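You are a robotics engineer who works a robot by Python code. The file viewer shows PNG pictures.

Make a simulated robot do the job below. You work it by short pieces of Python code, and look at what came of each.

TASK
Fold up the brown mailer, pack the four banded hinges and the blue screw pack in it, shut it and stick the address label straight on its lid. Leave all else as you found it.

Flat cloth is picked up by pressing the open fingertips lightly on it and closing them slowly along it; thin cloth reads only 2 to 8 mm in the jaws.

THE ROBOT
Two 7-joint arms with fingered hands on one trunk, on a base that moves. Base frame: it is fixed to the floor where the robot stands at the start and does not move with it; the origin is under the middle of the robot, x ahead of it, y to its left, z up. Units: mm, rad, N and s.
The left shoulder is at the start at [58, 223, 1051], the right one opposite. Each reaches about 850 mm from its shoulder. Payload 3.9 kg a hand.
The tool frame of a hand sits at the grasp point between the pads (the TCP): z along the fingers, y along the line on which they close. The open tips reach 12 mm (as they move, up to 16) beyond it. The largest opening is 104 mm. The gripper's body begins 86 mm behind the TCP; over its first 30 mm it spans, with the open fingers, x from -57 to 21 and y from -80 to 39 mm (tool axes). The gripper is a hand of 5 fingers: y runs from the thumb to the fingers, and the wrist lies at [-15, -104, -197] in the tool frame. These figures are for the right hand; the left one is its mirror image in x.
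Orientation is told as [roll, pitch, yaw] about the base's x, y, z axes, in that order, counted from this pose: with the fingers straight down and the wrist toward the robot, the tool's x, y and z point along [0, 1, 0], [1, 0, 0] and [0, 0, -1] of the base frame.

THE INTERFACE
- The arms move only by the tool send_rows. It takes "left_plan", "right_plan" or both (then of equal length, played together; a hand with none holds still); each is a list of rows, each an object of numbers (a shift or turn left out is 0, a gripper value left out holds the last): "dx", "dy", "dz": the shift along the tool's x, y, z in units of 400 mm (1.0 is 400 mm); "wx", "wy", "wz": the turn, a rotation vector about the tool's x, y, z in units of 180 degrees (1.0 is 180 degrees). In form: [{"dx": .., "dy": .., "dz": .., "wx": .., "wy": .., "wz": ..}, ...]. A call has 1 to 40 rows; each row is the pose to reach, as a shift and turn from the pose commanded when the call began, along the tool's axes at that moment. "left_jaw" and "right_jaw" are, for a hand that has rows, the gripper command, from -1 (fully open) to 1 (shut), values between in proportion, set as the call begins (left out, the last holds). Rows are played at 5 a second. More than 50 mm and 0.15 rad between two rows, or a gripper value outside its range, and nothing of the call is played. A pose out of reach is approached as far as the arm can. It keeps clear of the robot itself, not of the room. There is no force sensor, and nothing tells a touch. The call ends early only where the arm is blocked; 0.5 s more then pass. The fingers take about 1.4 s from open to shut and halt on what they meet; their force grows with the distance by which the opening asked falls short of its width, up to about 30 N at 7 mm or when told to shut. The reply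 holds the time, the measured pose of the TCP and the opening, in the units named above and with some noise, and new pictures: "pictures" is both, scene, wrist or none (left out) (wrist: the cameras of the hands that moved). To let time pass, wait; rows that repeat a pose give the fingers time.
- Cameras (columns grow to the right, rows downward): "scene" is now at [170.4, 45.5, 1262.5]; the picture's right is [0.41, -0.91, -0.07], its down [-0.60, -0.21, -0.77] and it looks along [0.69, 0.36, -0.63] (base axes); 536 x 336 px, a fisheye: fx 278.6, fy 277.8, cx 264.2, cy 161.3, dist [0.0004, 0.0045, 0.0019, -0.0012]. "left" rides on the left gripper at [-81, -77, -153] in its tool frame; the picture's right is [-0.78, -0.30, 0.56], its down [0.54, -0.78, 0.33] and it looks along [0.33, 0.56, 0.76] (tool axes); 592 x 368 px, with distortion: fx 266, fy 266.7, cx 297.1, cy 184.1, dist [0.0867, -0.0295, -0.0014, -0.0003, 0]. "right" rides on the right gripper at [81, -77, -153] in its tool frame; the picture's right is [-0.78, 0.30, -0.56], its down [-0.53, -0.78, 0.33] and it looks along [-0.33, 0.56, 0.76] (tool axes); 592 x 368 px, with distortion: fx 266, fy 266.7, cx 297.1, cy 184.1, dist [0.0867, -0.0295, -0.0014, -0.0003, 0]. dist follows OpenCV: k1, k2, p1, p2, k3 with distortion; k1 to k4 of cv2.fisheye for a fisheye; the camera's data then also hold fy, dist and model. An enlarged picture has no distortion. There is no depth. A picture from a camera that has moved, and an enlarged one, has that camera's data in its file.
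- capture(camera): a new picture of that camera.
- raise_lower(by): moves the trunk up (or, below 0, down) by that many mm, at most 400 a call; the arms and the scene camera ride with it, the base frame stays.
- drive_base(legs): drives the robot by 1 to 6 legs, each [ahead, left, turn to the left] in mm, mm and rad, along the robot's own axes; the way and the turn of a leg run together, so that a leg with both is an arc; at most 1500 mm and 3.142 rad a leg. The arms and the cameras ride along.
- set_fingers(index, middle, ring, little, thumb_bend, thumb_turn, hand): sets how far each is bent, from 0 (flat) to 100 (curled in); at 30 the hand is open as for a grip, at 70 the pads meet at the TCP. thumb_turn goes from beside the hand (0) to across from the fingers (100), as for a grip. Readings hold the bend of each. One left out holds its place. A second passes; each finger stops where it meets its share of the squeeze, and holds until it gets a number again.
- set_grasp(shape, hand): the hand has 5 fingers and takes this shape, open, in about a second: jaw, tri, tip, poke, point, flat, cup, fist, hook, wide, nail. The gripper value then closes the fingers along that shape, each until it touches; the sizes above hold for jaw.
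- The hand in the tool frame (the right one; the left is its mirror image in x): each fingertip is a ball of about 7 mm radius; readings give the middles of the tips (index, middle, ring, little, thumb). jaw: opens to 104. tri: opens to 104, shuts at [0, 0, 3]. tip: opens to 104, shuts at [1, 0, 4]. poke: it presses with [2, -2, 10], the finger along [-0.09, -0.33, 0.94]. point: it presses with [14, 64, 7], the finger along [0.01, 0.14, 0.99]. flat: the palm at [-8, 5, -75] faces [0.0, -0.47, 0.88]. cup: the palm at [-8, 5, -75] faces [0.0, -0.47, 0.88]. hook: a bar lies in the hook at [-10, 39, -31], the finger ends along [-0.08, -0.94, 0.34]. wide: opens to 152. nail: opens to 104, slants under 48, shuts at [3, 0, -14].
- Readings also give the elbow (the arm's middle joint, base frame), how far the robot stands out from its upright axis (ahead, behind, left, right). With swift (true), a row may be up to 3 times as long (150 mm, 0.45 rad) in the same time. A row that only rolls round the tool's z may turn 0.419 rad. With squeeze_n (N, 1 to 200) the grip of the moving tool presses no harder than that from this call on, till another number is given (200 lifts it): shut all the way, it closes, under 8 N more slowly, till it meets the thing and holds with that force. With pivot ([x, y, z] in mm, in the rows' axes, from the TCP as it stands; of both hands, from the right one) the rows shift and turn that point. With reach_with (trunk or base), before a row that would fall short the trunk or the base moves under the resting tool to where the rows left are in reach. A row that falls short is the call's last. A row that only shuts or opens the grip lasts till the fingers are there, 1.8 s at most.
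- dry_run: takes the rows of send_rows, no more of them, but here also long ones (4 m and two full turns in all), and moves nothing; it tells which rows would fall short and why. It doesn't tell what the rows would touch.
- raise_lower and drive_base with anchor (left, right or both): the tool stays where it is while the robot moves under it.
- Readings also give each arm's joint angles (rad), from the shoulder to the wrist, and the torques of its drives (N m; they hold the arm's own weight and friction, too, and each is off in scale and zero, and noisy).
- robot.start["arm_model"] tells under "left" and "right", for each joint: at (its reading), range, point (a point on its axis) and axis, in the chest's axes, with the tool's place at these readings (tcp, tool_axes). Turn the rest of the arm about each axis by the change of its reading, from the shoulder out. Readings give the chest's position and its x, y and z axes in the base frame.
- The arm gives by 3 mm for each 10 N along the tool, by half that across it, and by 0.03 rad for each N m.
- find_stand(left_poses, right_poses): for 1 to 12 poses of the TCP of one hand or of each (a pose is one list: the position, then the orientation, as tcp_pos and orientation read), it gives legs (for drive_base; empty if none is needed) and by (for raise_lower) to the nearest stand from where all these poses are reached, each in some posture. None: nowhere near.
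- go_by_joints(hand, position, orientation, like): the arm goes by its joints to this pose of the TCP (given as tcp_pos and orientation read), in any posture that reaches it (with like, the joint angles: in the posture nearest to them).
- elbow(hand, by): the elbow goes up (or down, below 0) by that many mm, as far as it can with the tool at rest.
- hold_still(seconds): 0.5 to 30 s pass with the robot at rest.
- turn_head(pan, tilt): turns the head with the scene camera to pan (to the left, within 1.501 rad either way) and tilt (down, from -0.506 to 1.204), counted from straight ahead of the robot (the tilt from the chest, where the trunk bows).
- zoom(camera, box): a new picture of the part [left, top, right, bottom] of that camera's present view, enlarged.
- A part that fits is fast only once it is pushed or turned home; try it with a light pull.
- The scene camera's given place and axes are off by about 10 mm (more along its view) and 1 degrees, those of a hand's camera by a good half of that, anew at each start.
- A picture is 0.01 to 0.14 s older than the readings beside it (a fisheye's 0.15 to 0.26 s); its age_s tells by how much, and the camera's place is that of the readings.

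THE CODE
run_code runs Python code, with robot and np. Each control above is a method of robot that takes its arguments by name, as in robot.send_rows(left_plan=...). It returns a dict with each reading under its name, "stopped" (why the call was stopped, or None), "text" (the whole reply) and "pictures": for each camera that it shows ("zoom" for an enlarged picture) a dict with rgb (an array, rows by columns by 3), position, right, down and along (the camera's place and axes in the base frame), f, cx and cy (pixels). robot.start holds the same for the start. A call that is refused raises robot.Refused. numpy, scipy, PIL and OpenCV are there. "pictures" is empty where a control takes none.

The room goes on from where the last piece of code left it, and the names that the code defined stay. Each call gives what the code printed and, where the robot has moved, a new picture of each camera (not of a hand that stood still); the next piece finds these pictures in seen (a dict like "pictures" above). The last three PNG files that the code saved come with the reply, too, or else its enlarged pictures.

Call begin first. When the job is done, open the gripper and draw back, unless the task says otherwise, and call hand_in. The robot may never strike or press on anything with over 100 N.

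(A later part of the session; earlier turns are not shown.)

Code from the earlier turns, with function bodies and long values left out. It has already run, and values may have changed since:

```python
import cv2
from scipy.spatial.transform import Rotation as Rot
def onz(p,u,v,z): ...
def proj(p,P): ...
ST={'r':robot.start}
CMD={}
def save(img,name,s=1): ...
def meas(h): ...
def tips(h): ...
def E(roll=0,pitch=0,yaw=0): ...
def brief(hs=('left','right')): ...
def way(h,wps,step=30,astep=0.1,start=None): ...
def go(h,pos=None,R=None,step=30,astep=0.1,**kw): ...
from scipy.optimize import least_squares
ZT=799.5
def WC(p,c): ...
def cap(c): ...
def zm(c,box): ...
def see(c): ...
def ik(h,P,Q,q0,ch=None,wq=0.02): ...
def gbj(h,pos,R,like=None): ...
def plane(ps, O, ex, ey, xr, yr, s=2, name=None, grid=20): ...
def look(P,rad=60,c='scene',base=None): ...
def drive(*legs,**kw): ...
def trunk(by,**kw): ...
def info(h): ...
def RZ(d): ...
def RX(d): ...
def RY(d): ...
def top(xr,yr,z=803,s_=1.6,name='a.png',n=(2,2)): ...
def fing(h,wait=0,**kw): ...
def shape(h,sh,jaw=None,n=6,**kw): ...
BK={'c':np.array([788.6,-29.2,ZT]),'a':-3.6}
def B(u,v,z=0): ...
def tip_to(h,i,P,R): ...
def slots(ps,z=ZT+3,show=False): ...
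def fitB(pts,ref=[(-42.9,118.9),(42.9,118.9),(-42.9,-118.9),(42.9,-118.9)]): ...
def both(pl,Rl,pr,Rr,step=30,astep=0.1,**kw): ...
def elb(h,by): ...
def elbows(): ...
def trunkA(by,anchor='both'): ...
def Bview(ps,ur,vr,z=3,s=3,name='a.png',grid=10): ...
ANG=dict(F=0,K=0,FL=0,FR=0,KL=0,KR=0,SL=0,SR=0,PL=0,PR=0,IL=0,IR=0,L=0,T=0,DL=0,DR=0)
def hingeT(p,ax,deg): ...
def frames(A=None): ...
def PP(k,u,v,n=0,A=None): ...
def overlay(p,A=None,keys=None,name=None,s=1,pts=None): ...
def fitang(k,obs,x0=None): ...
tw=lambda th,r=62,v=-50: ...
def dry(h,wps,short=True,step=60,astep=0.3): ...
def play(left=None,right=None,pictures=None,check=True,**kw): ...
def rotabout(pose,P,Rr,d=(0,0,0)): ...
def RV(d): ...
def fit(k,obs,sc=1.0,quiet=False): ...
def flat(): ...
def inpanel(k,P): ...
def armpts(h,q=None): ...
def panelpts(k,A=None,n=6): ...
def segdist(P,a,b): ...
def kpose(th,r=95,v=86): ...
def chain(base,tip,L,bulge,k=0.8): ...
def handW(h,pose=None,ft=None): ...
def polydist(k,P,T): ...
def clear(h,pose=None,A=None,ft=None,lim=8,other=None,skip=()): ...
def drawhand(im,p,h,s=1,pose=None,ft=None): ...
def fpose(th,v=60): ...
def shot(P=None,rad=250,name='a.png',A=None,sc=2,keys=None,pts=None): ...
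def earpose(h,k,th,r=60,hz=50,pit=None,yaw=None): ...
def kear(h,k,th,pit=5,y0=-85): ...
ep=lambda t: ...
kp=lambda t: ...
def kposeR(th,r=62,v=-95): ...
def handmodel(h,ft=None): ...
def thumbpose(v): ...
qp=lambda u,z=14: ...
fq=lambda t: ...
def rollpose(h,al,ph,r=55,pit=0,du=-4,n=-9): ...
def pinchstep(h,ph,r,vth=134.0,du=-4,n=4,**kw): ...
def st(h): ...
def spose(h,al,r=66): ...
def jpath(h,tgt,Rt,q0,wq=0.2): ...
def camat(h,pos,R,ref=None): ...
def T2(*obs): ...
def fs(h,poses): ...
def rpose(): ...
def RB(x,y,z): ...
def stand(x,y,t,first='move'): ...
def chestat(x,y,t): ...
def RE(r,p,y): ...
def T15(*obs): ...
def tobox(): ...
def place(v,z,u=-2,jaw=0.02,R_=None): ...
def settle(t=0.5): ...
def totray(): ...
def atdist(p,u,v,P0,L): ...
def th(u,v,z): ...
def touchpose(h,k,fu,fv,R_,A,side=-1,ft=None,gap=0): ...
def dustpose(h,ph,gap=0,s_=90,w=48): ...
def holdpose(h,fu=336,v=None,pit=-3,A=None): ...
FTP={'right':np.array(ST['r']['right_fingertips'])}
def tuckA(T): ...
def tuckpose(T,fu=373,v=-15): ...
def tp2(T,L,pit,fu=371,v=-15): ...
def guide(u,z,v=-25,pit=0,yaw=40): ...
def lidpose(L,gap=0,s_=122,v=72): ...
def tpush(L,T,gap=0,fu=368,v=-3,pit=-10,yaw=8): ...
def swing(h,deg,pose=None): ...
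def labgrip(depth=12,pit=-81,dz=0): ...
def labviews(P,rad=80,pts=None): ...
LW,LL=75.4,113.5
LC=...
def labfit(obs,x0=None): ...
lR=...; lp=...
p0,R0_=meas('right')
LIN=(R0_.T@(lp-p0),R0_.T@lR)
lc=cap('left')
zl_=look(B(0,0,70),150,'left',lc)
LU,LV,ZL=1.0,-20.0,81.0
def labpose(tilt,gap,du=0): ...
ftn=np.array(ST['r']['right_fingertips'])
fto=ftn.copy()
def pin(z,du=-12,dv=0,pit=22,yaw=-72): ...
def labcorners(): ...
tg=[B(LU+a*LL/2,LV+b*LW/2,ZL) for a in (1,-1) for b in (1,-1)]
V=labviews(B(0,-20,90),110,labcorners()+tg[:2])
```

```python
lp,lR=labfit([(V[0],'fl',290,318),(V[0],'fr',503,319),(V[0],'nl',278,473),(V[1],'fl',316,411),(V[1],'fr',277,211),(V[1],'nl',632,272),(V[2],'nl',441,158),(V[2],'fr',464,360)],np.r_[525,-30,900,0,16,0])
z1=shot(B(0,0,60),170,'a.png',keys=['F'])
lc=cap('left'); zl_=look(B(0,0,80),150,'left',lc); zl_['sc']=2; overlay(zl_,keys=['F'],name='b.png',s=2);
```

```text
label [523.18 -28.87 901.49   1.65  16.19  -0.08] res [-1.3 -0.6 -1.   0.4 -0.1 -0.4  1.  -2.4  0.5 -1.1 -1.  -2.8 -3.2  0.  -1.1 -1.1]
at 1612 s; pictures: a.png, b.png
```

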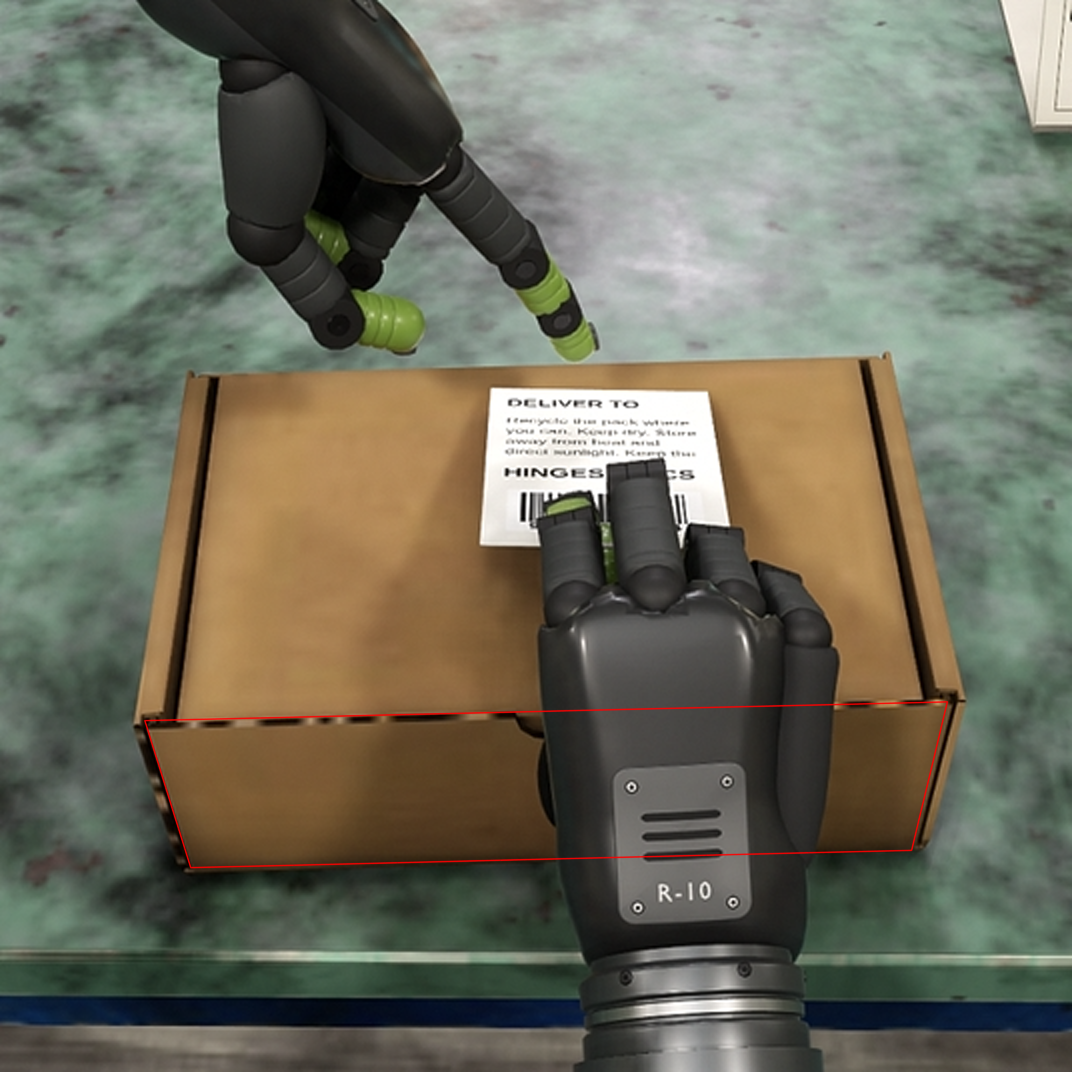

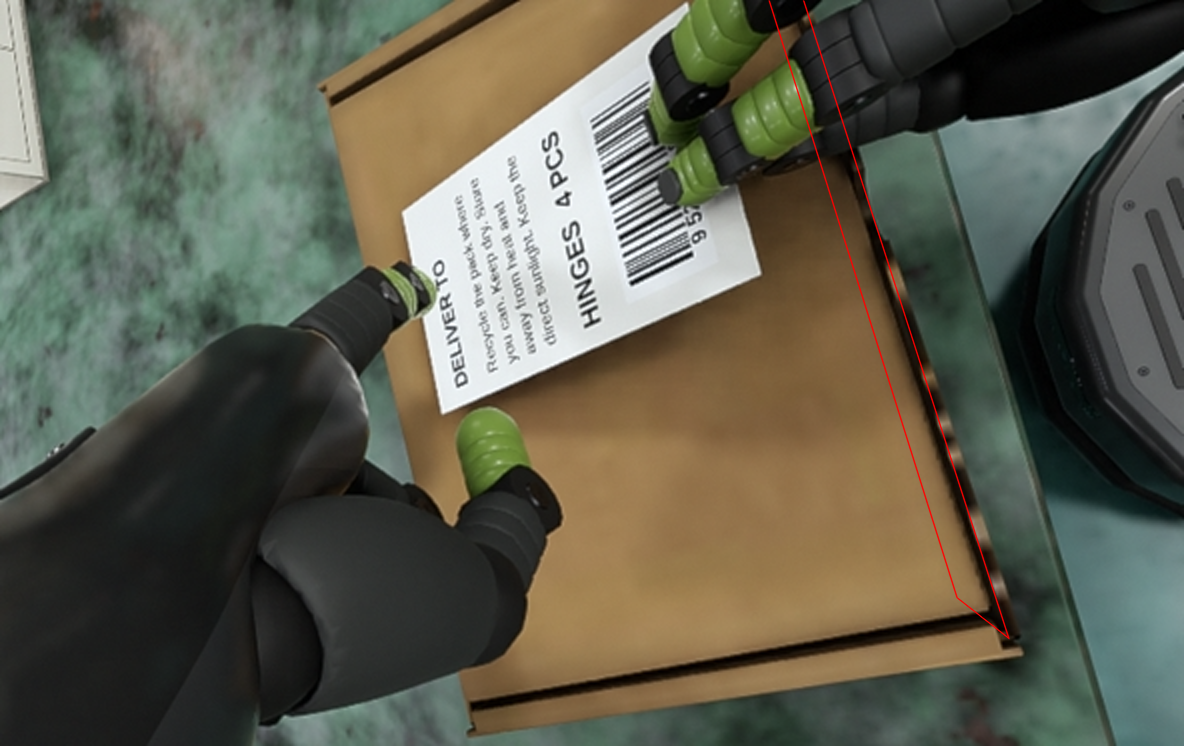

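```python
fit(['x','y','a','L'],[(z1,218,377,'L',159,114.5,-1.5),(z1,859,359,'L',159,-114.5,-1.5),(z1,924,699,'L',319,-114.5,-1.5),(z1,180,719,'L',319,114.5,-1.5),(zl_,331,107,'L',159,-114.5,-1.5),(zl_,470,701,'L',159,114.5,-1.5),(zl_,990,609,'L',319,114.5,-1.5)])
p0,R0_=meas('right'); LIN=(R0_.T@(lp-p0),R0_.T@lR)
go('right',*labpose(16,5)); settle(0.6)
for g in (2,0,-1.5):
    go('right',*labpose(16,g)); settle(0.6); print(g,(meas('right')[0]-CMD['right'][0]).round(1),np.array(ST['r']['right_fingertips'])[[0,1,4]].tolist())
V=labviews(B(0,-20,90),100,labcorners())
```

```text
{'x': 517.5, 'y': -9.5, 'a': 0.9, 'L': 91.0} res [ 0.6 -2.6 -1.1 -2.  -1.2 -0.1 -2.8  0.9 -0.4 -0.7 -1.7 -1.6  1.9 -2.4]
2 [ 1.   1.1 -2.7] [[8.5, 4.4, 3.4], [-8.8, 4.5, 4.6], [0.5, -6.1, 3.0]]
0 [ 0.8 -0.4 -2.1] [[8.5, 4.4, 3.4], [-8.8, 4.5, 4.6], [0.5, -6.1, 3.0]]
-1.5 [ 0.1  0.8 -0.3] [[8.5, 4.4, 3.4], [-8.8, 4.5, 4.6], [0.5, -6.1, 3.0]]
at 1617 s; pictures: scene, right, a.png, b.png, c.png
```

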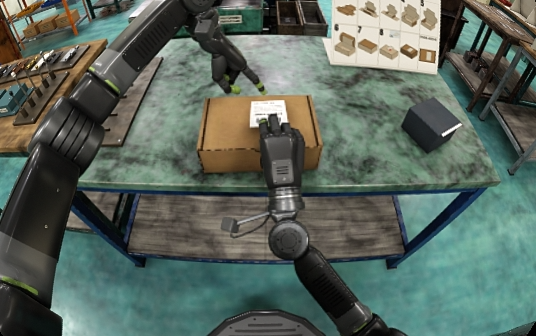

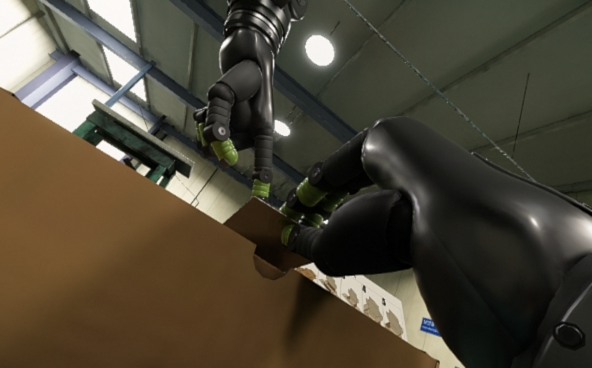

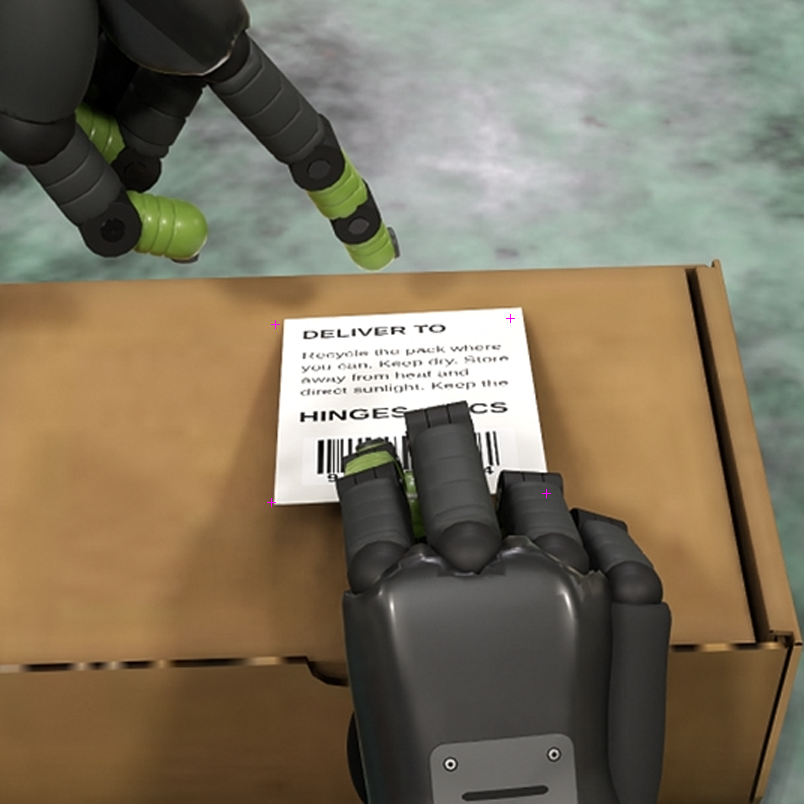

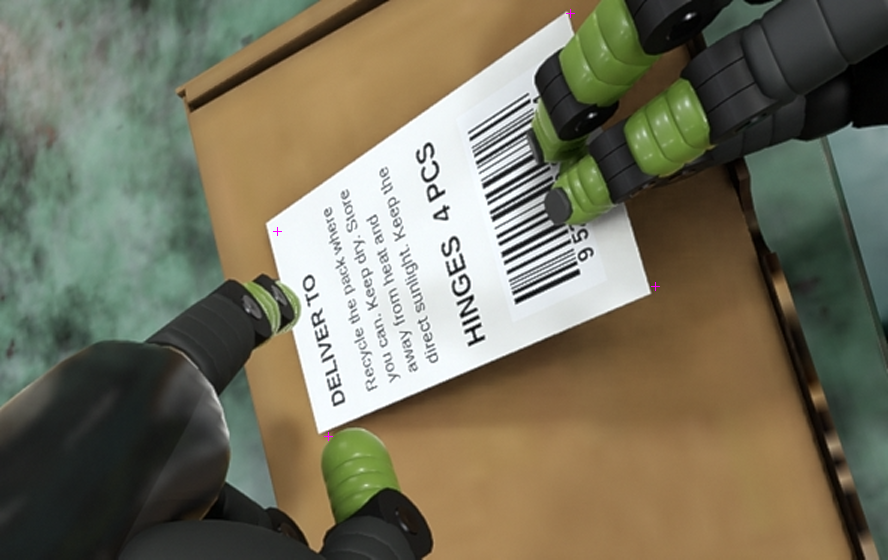

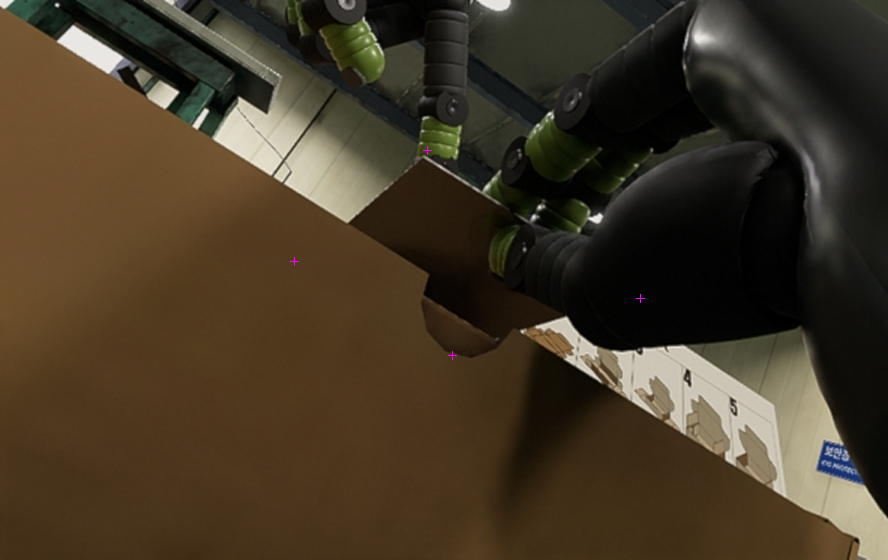

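```python
lp,lR=labfit([(V[0],'fl',284,319),(V[0],'fr',521,307),(V[0],'nl',274,504),(V[1],'fl',319,433),(V[1],'fr',266,225),(V[1],'nl',650,294),(V[1],'nr',567,11),(V[2],'nl',424,156)],np.r_[525,-30,895,0,15,0])
print([ (inpanel('B',lp+lR@LC[k])+[0,0,1.5]).round(1) for k in LC])
for pic,a,b,c,d in ((V[0],(284,319),(521,307),(0,284),(686,268)),(V[1],(319,433),(266,225),(281,558),(188,112))):
    Q=[onz(pic,u/1.5,v/1.5,ZT+81) for u,v in (a,b,c,d)]
    print([round(float(np.degrees(np.arctan2(-(Q[i][0]-Q[i+1][0]),Q[i][1]-Q[i+1][1]))),2) for i in (0,2)])
```

```text
label [522.66 -29.71 895.32  -2.35  14.6   -0.14] res [-0.7 -0.3 -1.6 -0.5 -1.1 -0.9  0.7 -1.3  1.  -1.6 -0.4 -2.3 -0.3  0.6 -1.6  0.7]
[array([60. , 16.4, 80. ]), array([ 59.4, -59. ,  83. ]), array([-49.8,  18.4, 108.6]), array([-50.4, -56.9, 111.6])]
[2.96, 0.62]
[1.75, -0.35]
at 1617 s; pictures: none, as the robot has not moved
```

```python
p0,R0_=meas('right'); LIN=(R0_.T@(lp-p0),R0_.T@lR); BK['a']=0.7
go('right',*labpose(15,0,du=1.5)); settle(0.6)
go('left',*pin(104,du=-11),step=8); settle(0.6)
for z in (97,94,92,90,88.5):
    go('left',*pin(z,du=-11)); settle(0.5); t=inpanel('B',tips('left')[0])+[0,0,1.5]; print(z,t.round(1),ST['r']['left_fingertips'][0],(meas('left')[0]-CMD['left'][0]).round(1))
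    if ST['r']['left_fingertips'][0][2]<-27.5 or t[2]-z>2.5: break
V=labviews(B(0,-20,90),100,labcorners())
```

```text
97 [ 45.8 -18.8  97. ] [-12.5, 96.3, -24.0] [-0.4  1.3 -0. ]
94 [ 45.3 -19.   93.1] [-12.5, 96.3, -24.0] [-0.8  1.2 -0.9]
92 [ 46.5 -19.   92.2] [-12.5, 96.3, -24.0] [0.4 1.1 0.2]
90 [ 45.9 -19.7  90.1] [-11.9, 96.9, -25.4] [-1.3  1.2 -1.2]
88.5 [ 45.6 -20.5  90.8] [-12.2, 96.5, -25.9] [-1.3  0.4  0.4]
at 1626 s; pictures: scene, right, left, a.png, b.png, c.png
```

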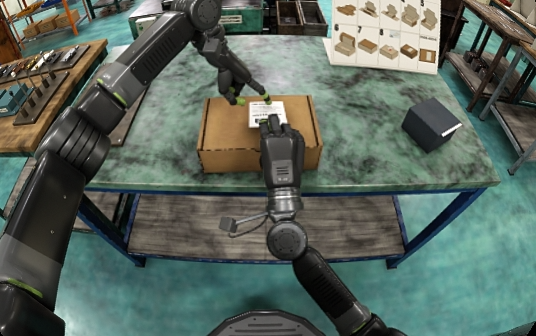

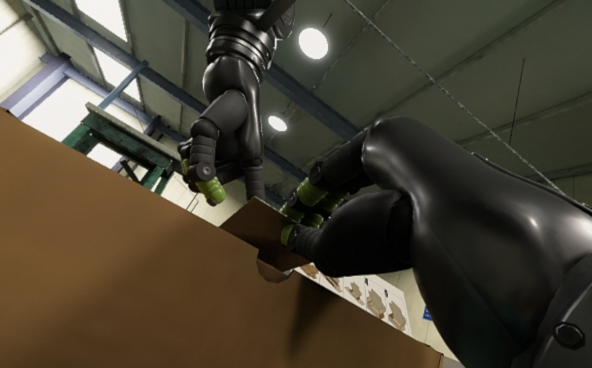

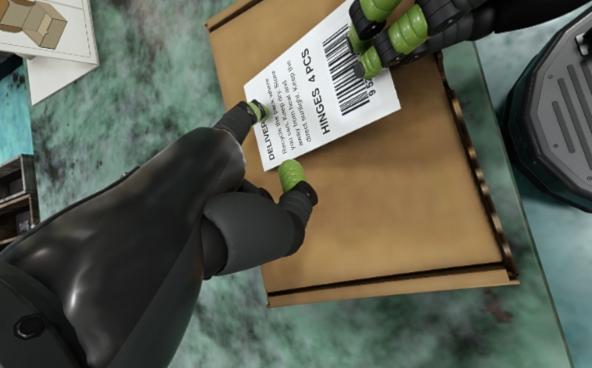

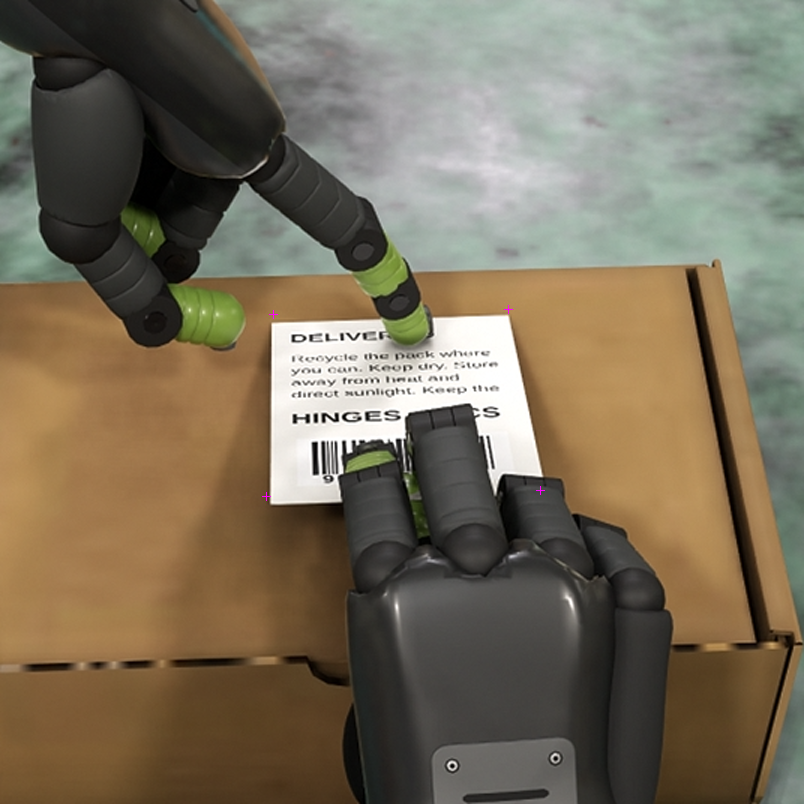

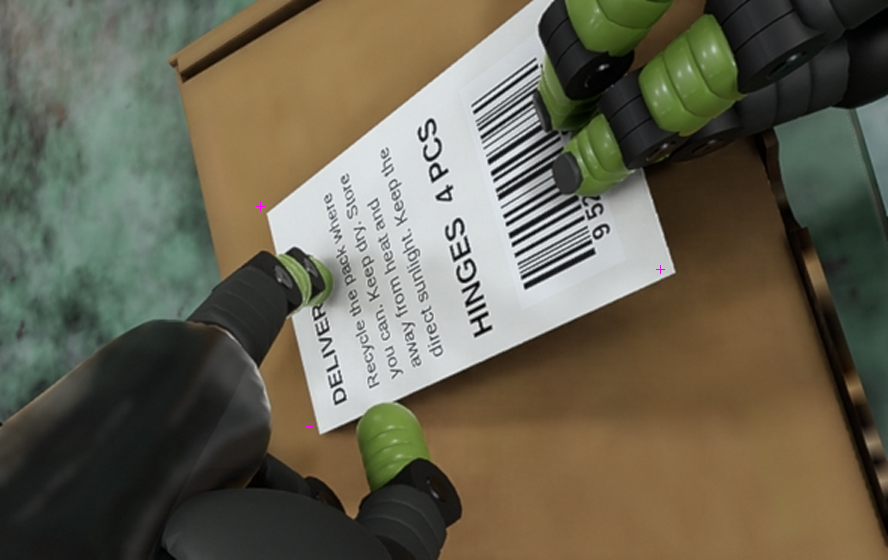

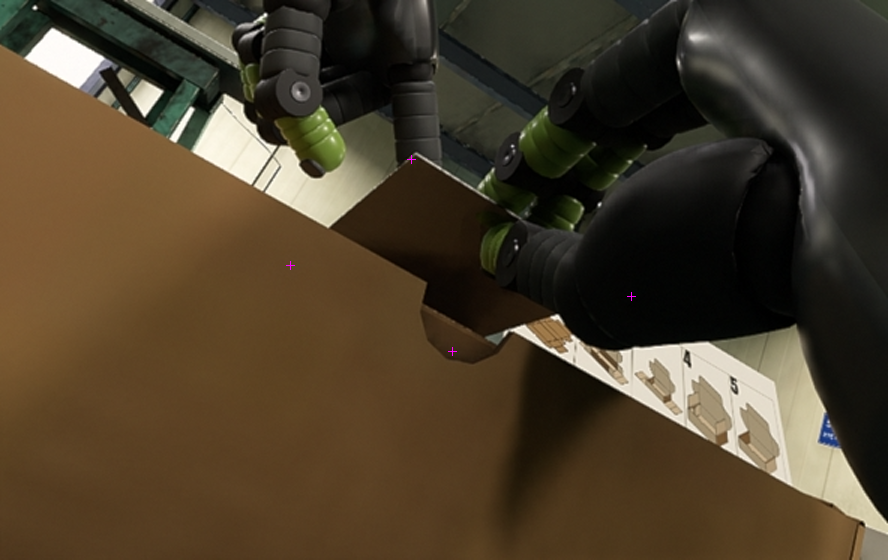

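```python
lp,lR=labfit([(V[0],'fl',272,322),(V[0],'fr',511,314),(V[0],'nl',271,503),(V[1],'fl',320,434),(V[1],'fr',267,214),(V[1],'nl',676,273),(V[2],'nl',416,153)],np.r_[525,-30,895,0,15,0])
print([ (inpanel('B',lp+lR@LC[k])+[0,0,1.5]).round(1) for k in LC])
yaw=np.degrees(np.arctan2(lR[1,0],lR[0,0])); print('yaw',yaw)
if abs(yaw-BK['a'])<1.8:
    go('left',*pin(87.5,du=-11)); settle(0.5)
    fing('right',0.6,index=56,middle=56)
    V=labviews(B(0,-20,90),100)
```

```text
label [522.24 -26.43 894.03  -0.12  15.39   1.24] res [-2.4  0.5 -4.9  0.7 -4.2 -0.4 -0.5 -3.4  0.  -3.4 -2.1 -3.9 -1.7  2. ]
[array([58.9, 21.2, 79.4]), array([ 59.6, -54.2,  79.5]), array([-50.6,  20.2, 109.5]), array([-49.8, -55.2, 109.7])]
yaw 1.243624032764511
right [57.0, 58.0, 100.0, 100.0, 72.0, 100.0] [[9.6, 23.1, 5.5], [-5.6, 22.7, 4.3], [-24.7, -3.7, -66.3], [-36.3, -5.0, -71.2], [0.5, -6.1, 3.0]]
at 1629 s; pictures: scene, right, a.png, b.png, c.png
```

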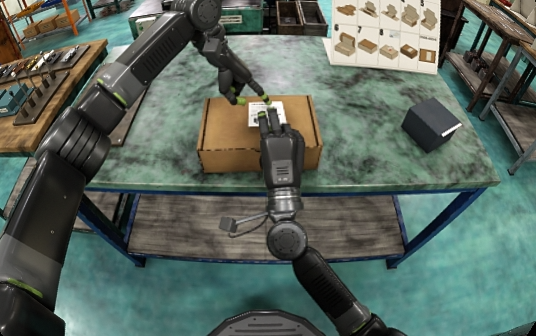

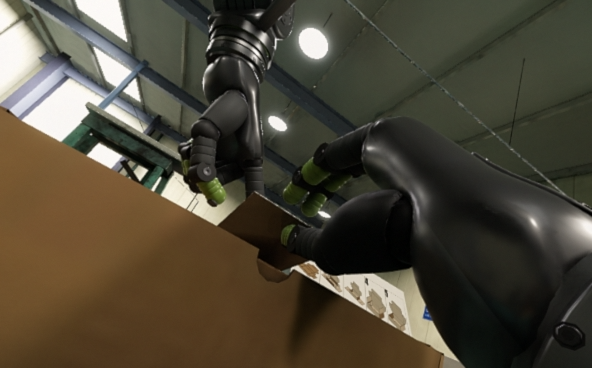

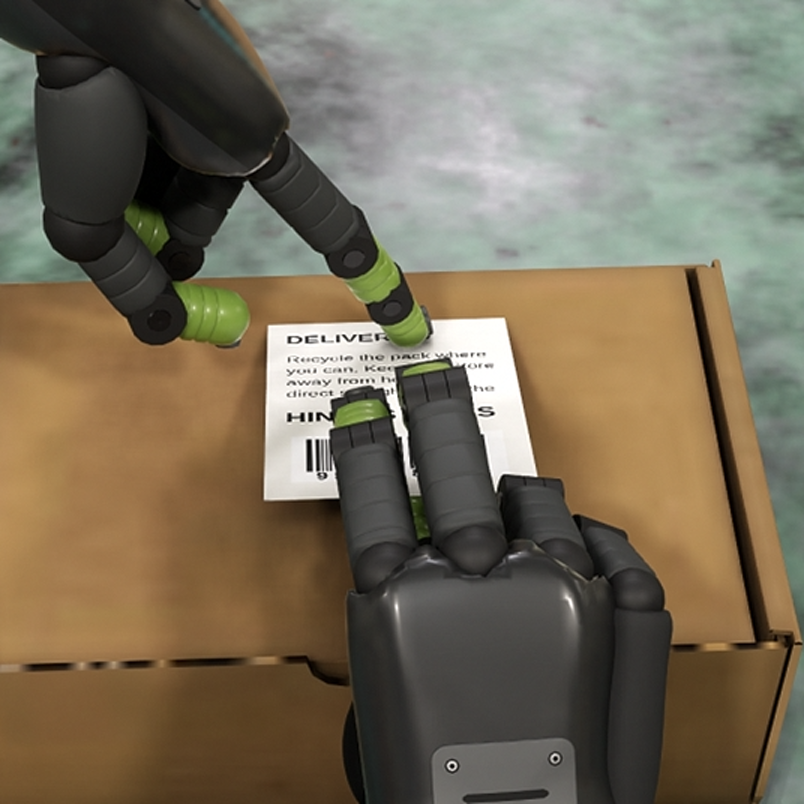

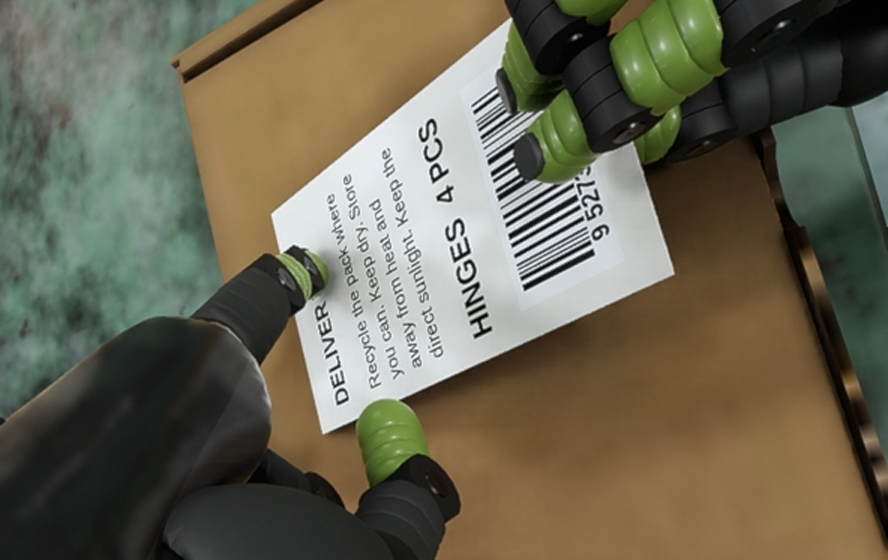

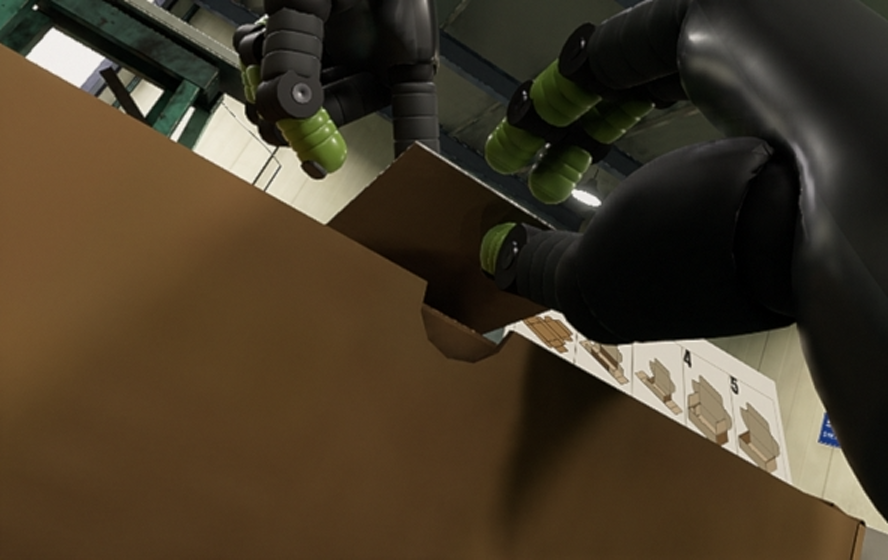

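```python
pr,Rr=CMD['right']
ds=[2,4,6,8,11,14,17,20,24,30,38,50]
play(right=[(pr+RZ(BK['a'])@np.array([-d,0,-min(d,20)*0.1]),Rr) for d in ds],left=[pin(87.5-2.5*min(1,d/20),du=-11) for d in ds]); settle(0.8)
print((inpanel('B',tips('left')[0])+[0,0,1.5]).round(1),ST['r']['left_fingertips'][0])
V=labviews(B(0,-20,85),100)
```

```text
[ 49.2 -22.9  87.5] [-11.5, 98.9, -28.3]
at 1633 s; pictures: scene, right, a.png, b.png, c.png
```

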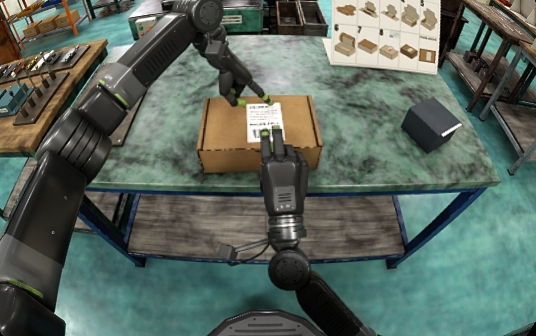

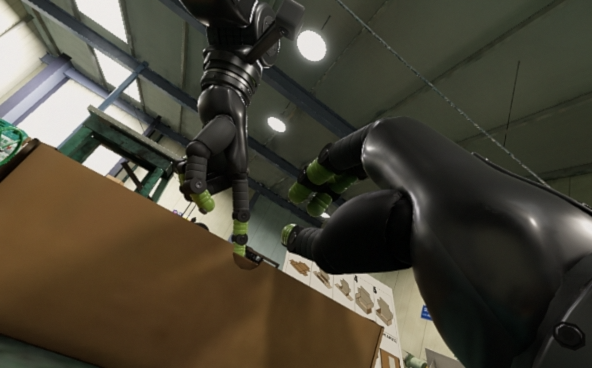

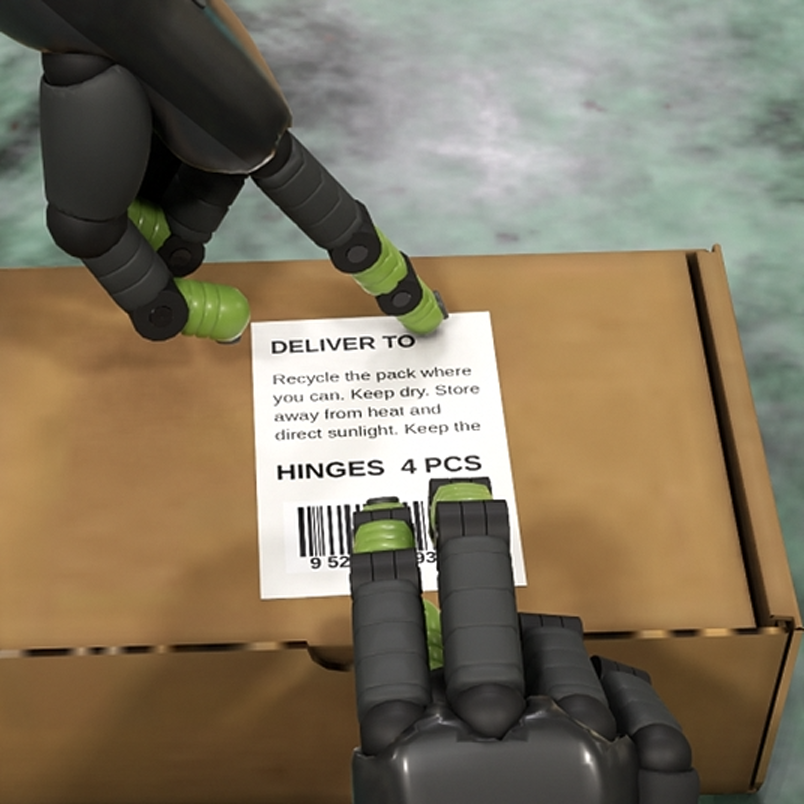

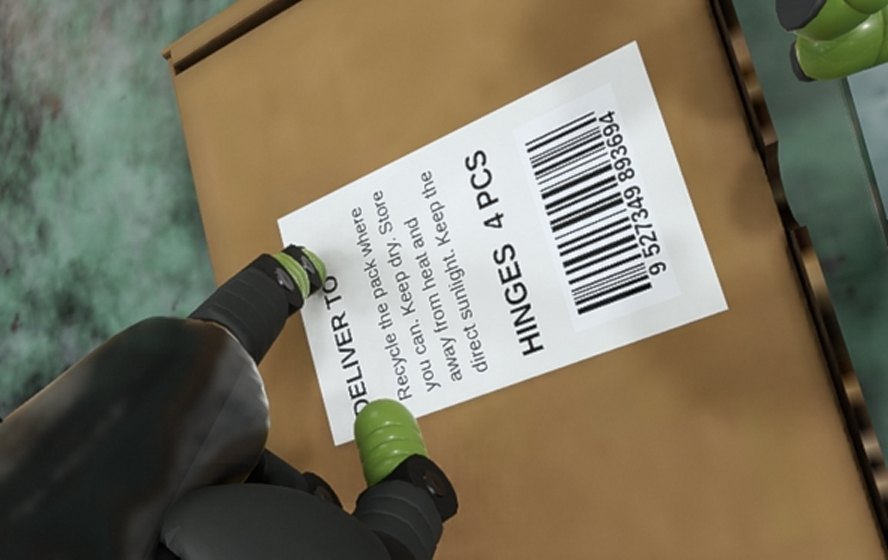

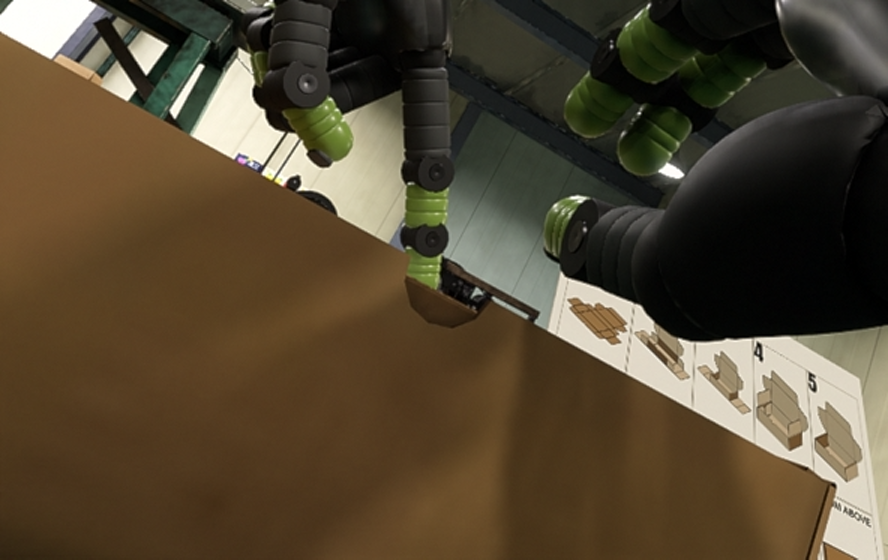

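```python
go('right',(395,-90,975),E(0,-75,5),step=20); settle(0.6); print(ST['r']['right_joint angles'])
z1=shot(B(0,0,75),150,'a.png',keys=['B'])
lc=cap('left'); zl_=look(B(0,0,80),150,'left',lc); zl_['sc']=2; save(zl_['rgb'],'b.png',2)
def lidortho(pics,name,s=4):
    us=np.arange(95,-95,-1/s); vs=np.arange(135,-135,-1/s); U,Vv=np.meshgrid(us,vs,indexing='ij')
    P=np.array([PP('L',159,0,-1.5)])+(81-U.ravel())[:,None]*((PP('L',259,0)-PP('L',159,0))/100)+Vv.ravel()[:,None]*(RZ(BK['a'])@np.array([0,1,0]))
    uv=proj(pics,P).reshape(U.shape+(2,)).astype(np.float32); im=cv2.remap(np.ascontiguousarray(pics['rgb']),uv[...,0],uv[...,1],cv2.INTER_CUBIC); save(im,name); return im
ANG['L']=91.5; im=lidortho(z1,'c.png')
```

```text
[0.024, 0.26, -0.649, 2.342, 1.833, 0.627, -1.967]
at 1635 s; pictures: scene, right, a.png, b.png, c.png
```

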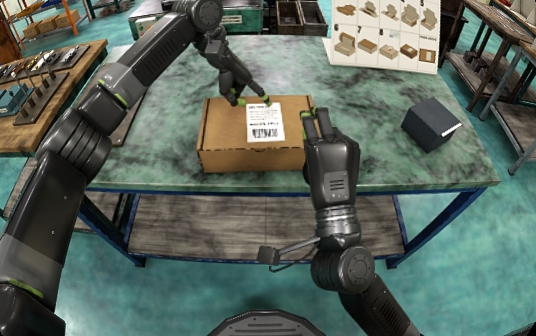

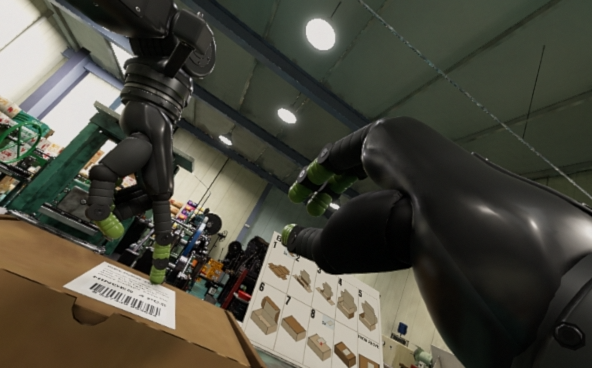

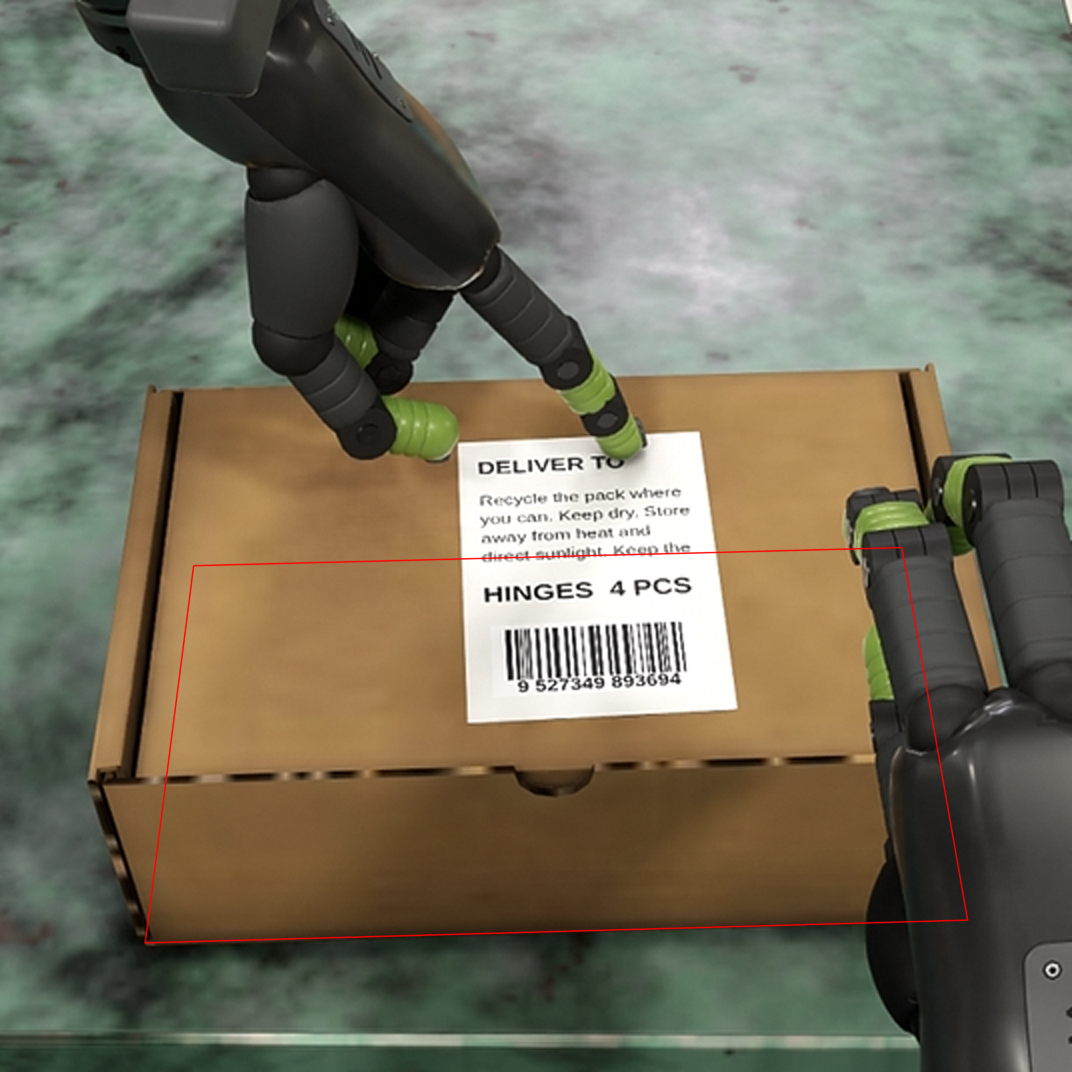

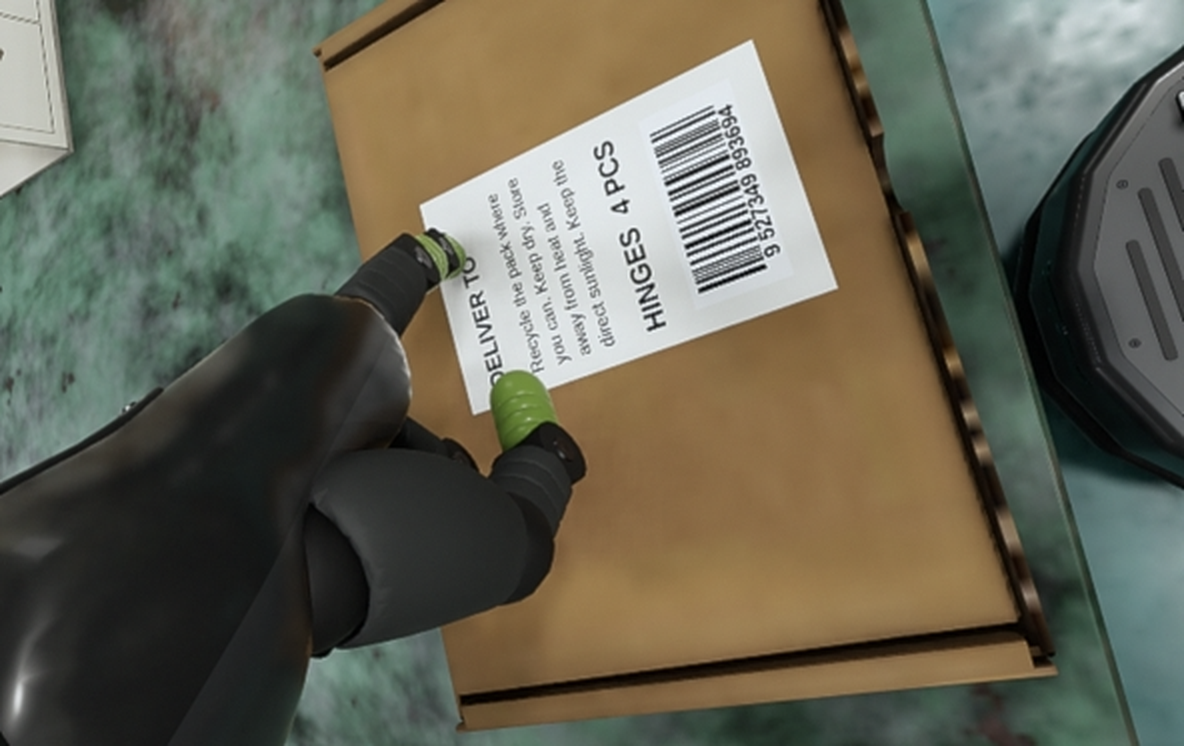

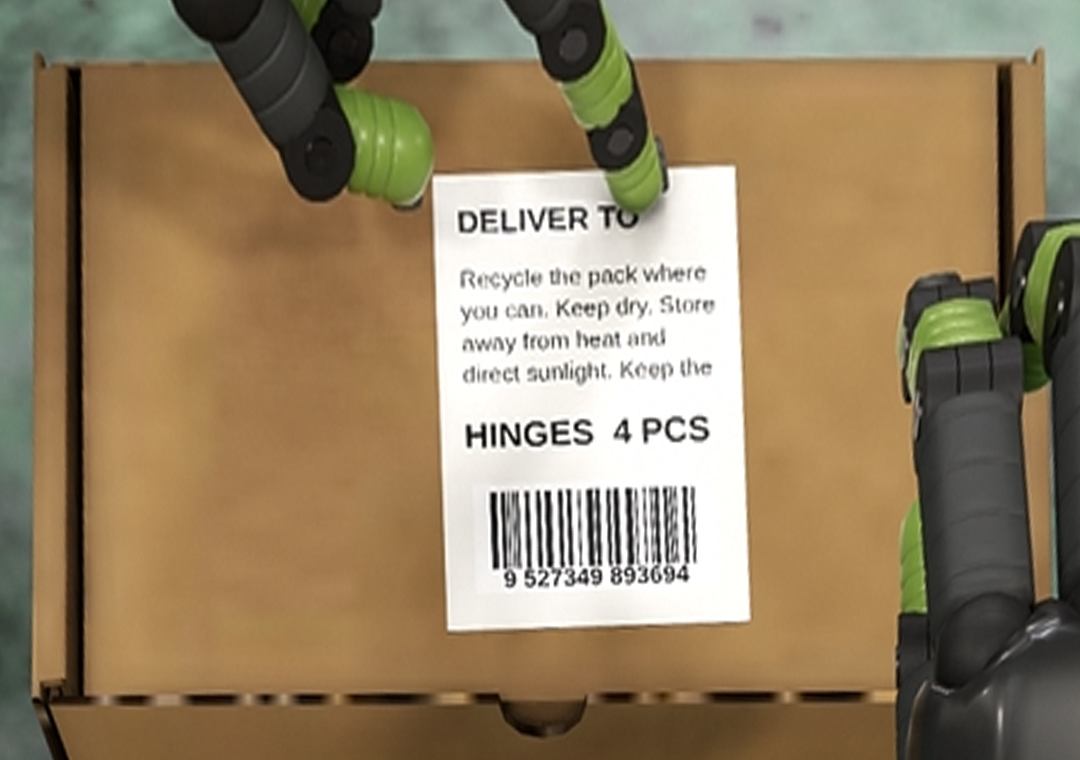

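```python
go('left',*pin(82,du=-11)); settle(1.0); print(ST['r']['left_fingertips'][0],(meas('left')[0]-CMD['left'][0]).round(1))
go('left',*pin(125,du=-11),step=8); go('left',B(0,30,150),E(0,0,-80))
shape('left','jaw',0.3); settle(0.8)
LCU,LCV=-5.0,-13.0
def press(u,v,yaw=-89,force=3.5,hold=1.0):
    R_=E(0,0,yaw+BK['a'])
    go('left',B(u,v,104),R_,step=15); settle(0.5); e0=meas('left')[0][2]-CMD['left'][0][2]
    for z in (92,89,86,84,82,80,78):
        go('left',B(u,v,z),R_); settle(0.5); e=meas('left')[0][2]-CMD['left'][0][2]
        if e-e0>force: break
    settle(hold); print('press',u,v,'z',z,'err',round(e-e0,1),[(inpanel('B',t)+[0,0,1.5]).round(0).tolist() for t in tips('left')[[0,1,2,4]]])
    go('left',B(u,v,104),R_,step=8)
press(LCU-10,LCV)
go('left',B(-20,110,170),E(0,0,-70)); settle(0.5)
z1=shot(B(0,0,75),150,'a.png',keys=['B']); im=lidortho(z1,'a.png')
```

```text
[-11.1, 96.3, -23.9] [-1.4 -1.1  2.2]
left jaw [56.0, 56.0, 56.0, 56.0, 56.0, 100.0] [[-6.2, 25.0, 3.1], [11.0, 25.9, 4.4], [27.1, 26.1, 0.5], [42.4, 27.9, -12.6], [-0.2, -25.7, 3.3]] 37.1
press -15.0 -13.0 z 86 err 3.8 [[-23.0, -38.0, 86.0], [-7.0, -37.0, 87.0], [10.0, -38.0, 89.0], [-18.0, 13.0, 86.0]]
at 1655 s; pictures: scene, left, a.png
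```

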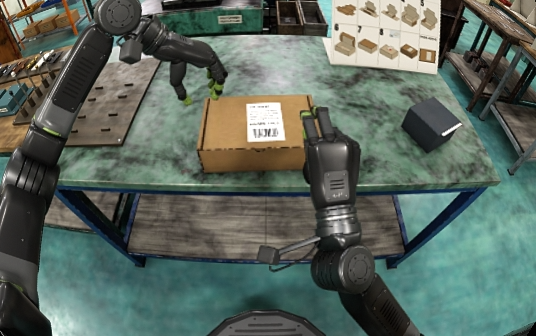

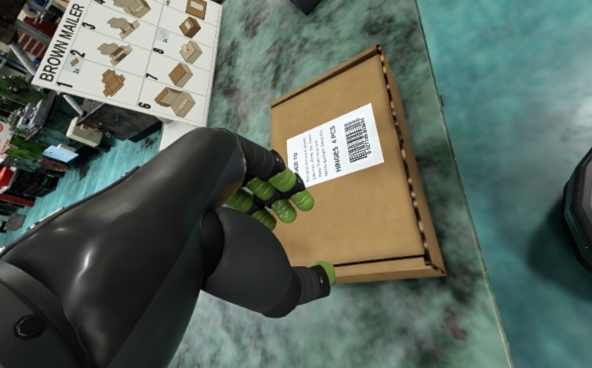

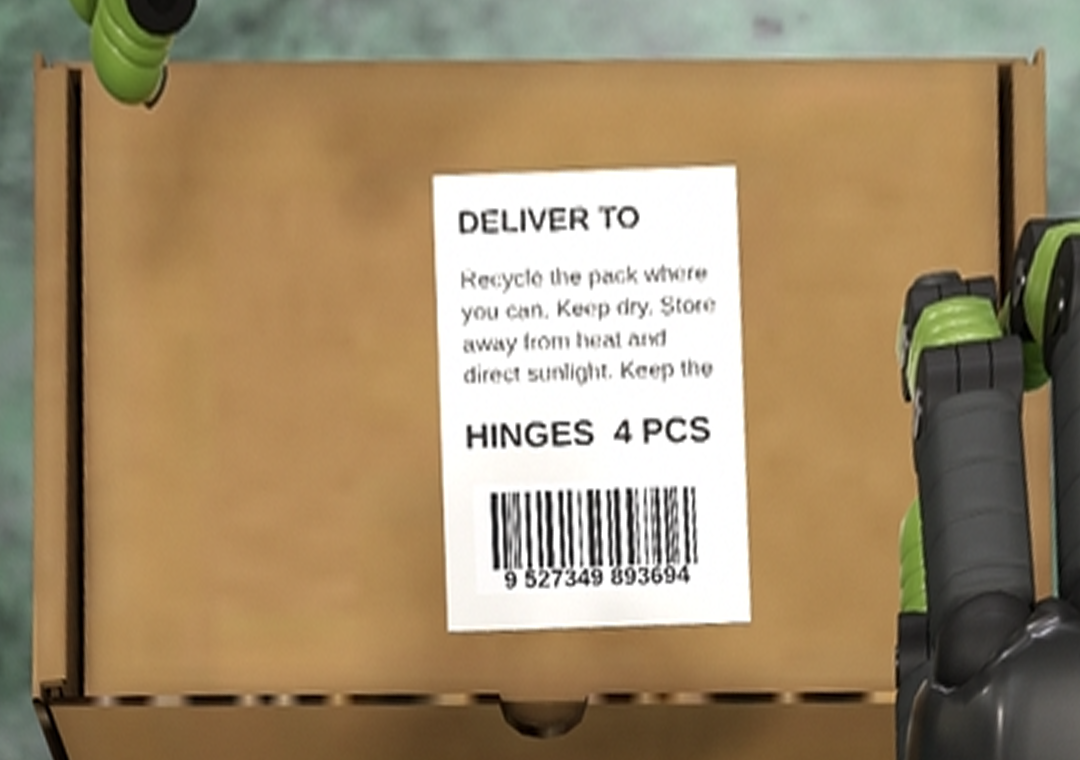

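```python
print(brief())
z1=shot(B(0,0,75),150,'a.png',keys=['B']); lidortho(z1,'b.png')
```

```text
left: p=[493.9  99.7 970.6] ori=[  0.1   0.2 -70. ] err=[-2.3 -0.5  1.1] aerr=[ 0.2  0.  -0. ] w=34.3 bend=[56.0, 56.0, 56.0, 56.0, 58.0, 100.0]
right: p=[396.1 -88.  973.6] ori=[ -0.3 -75.2   5.6] err=[ 1.1  2.  -1.4] aerr=[-0.1 -0.2  0.2] w=17.4 bend=[55.0, 56.0, 100.0, 100.0, 73.0, 100.0]
None
at 1655 s; pictures: a.png, b.png
```

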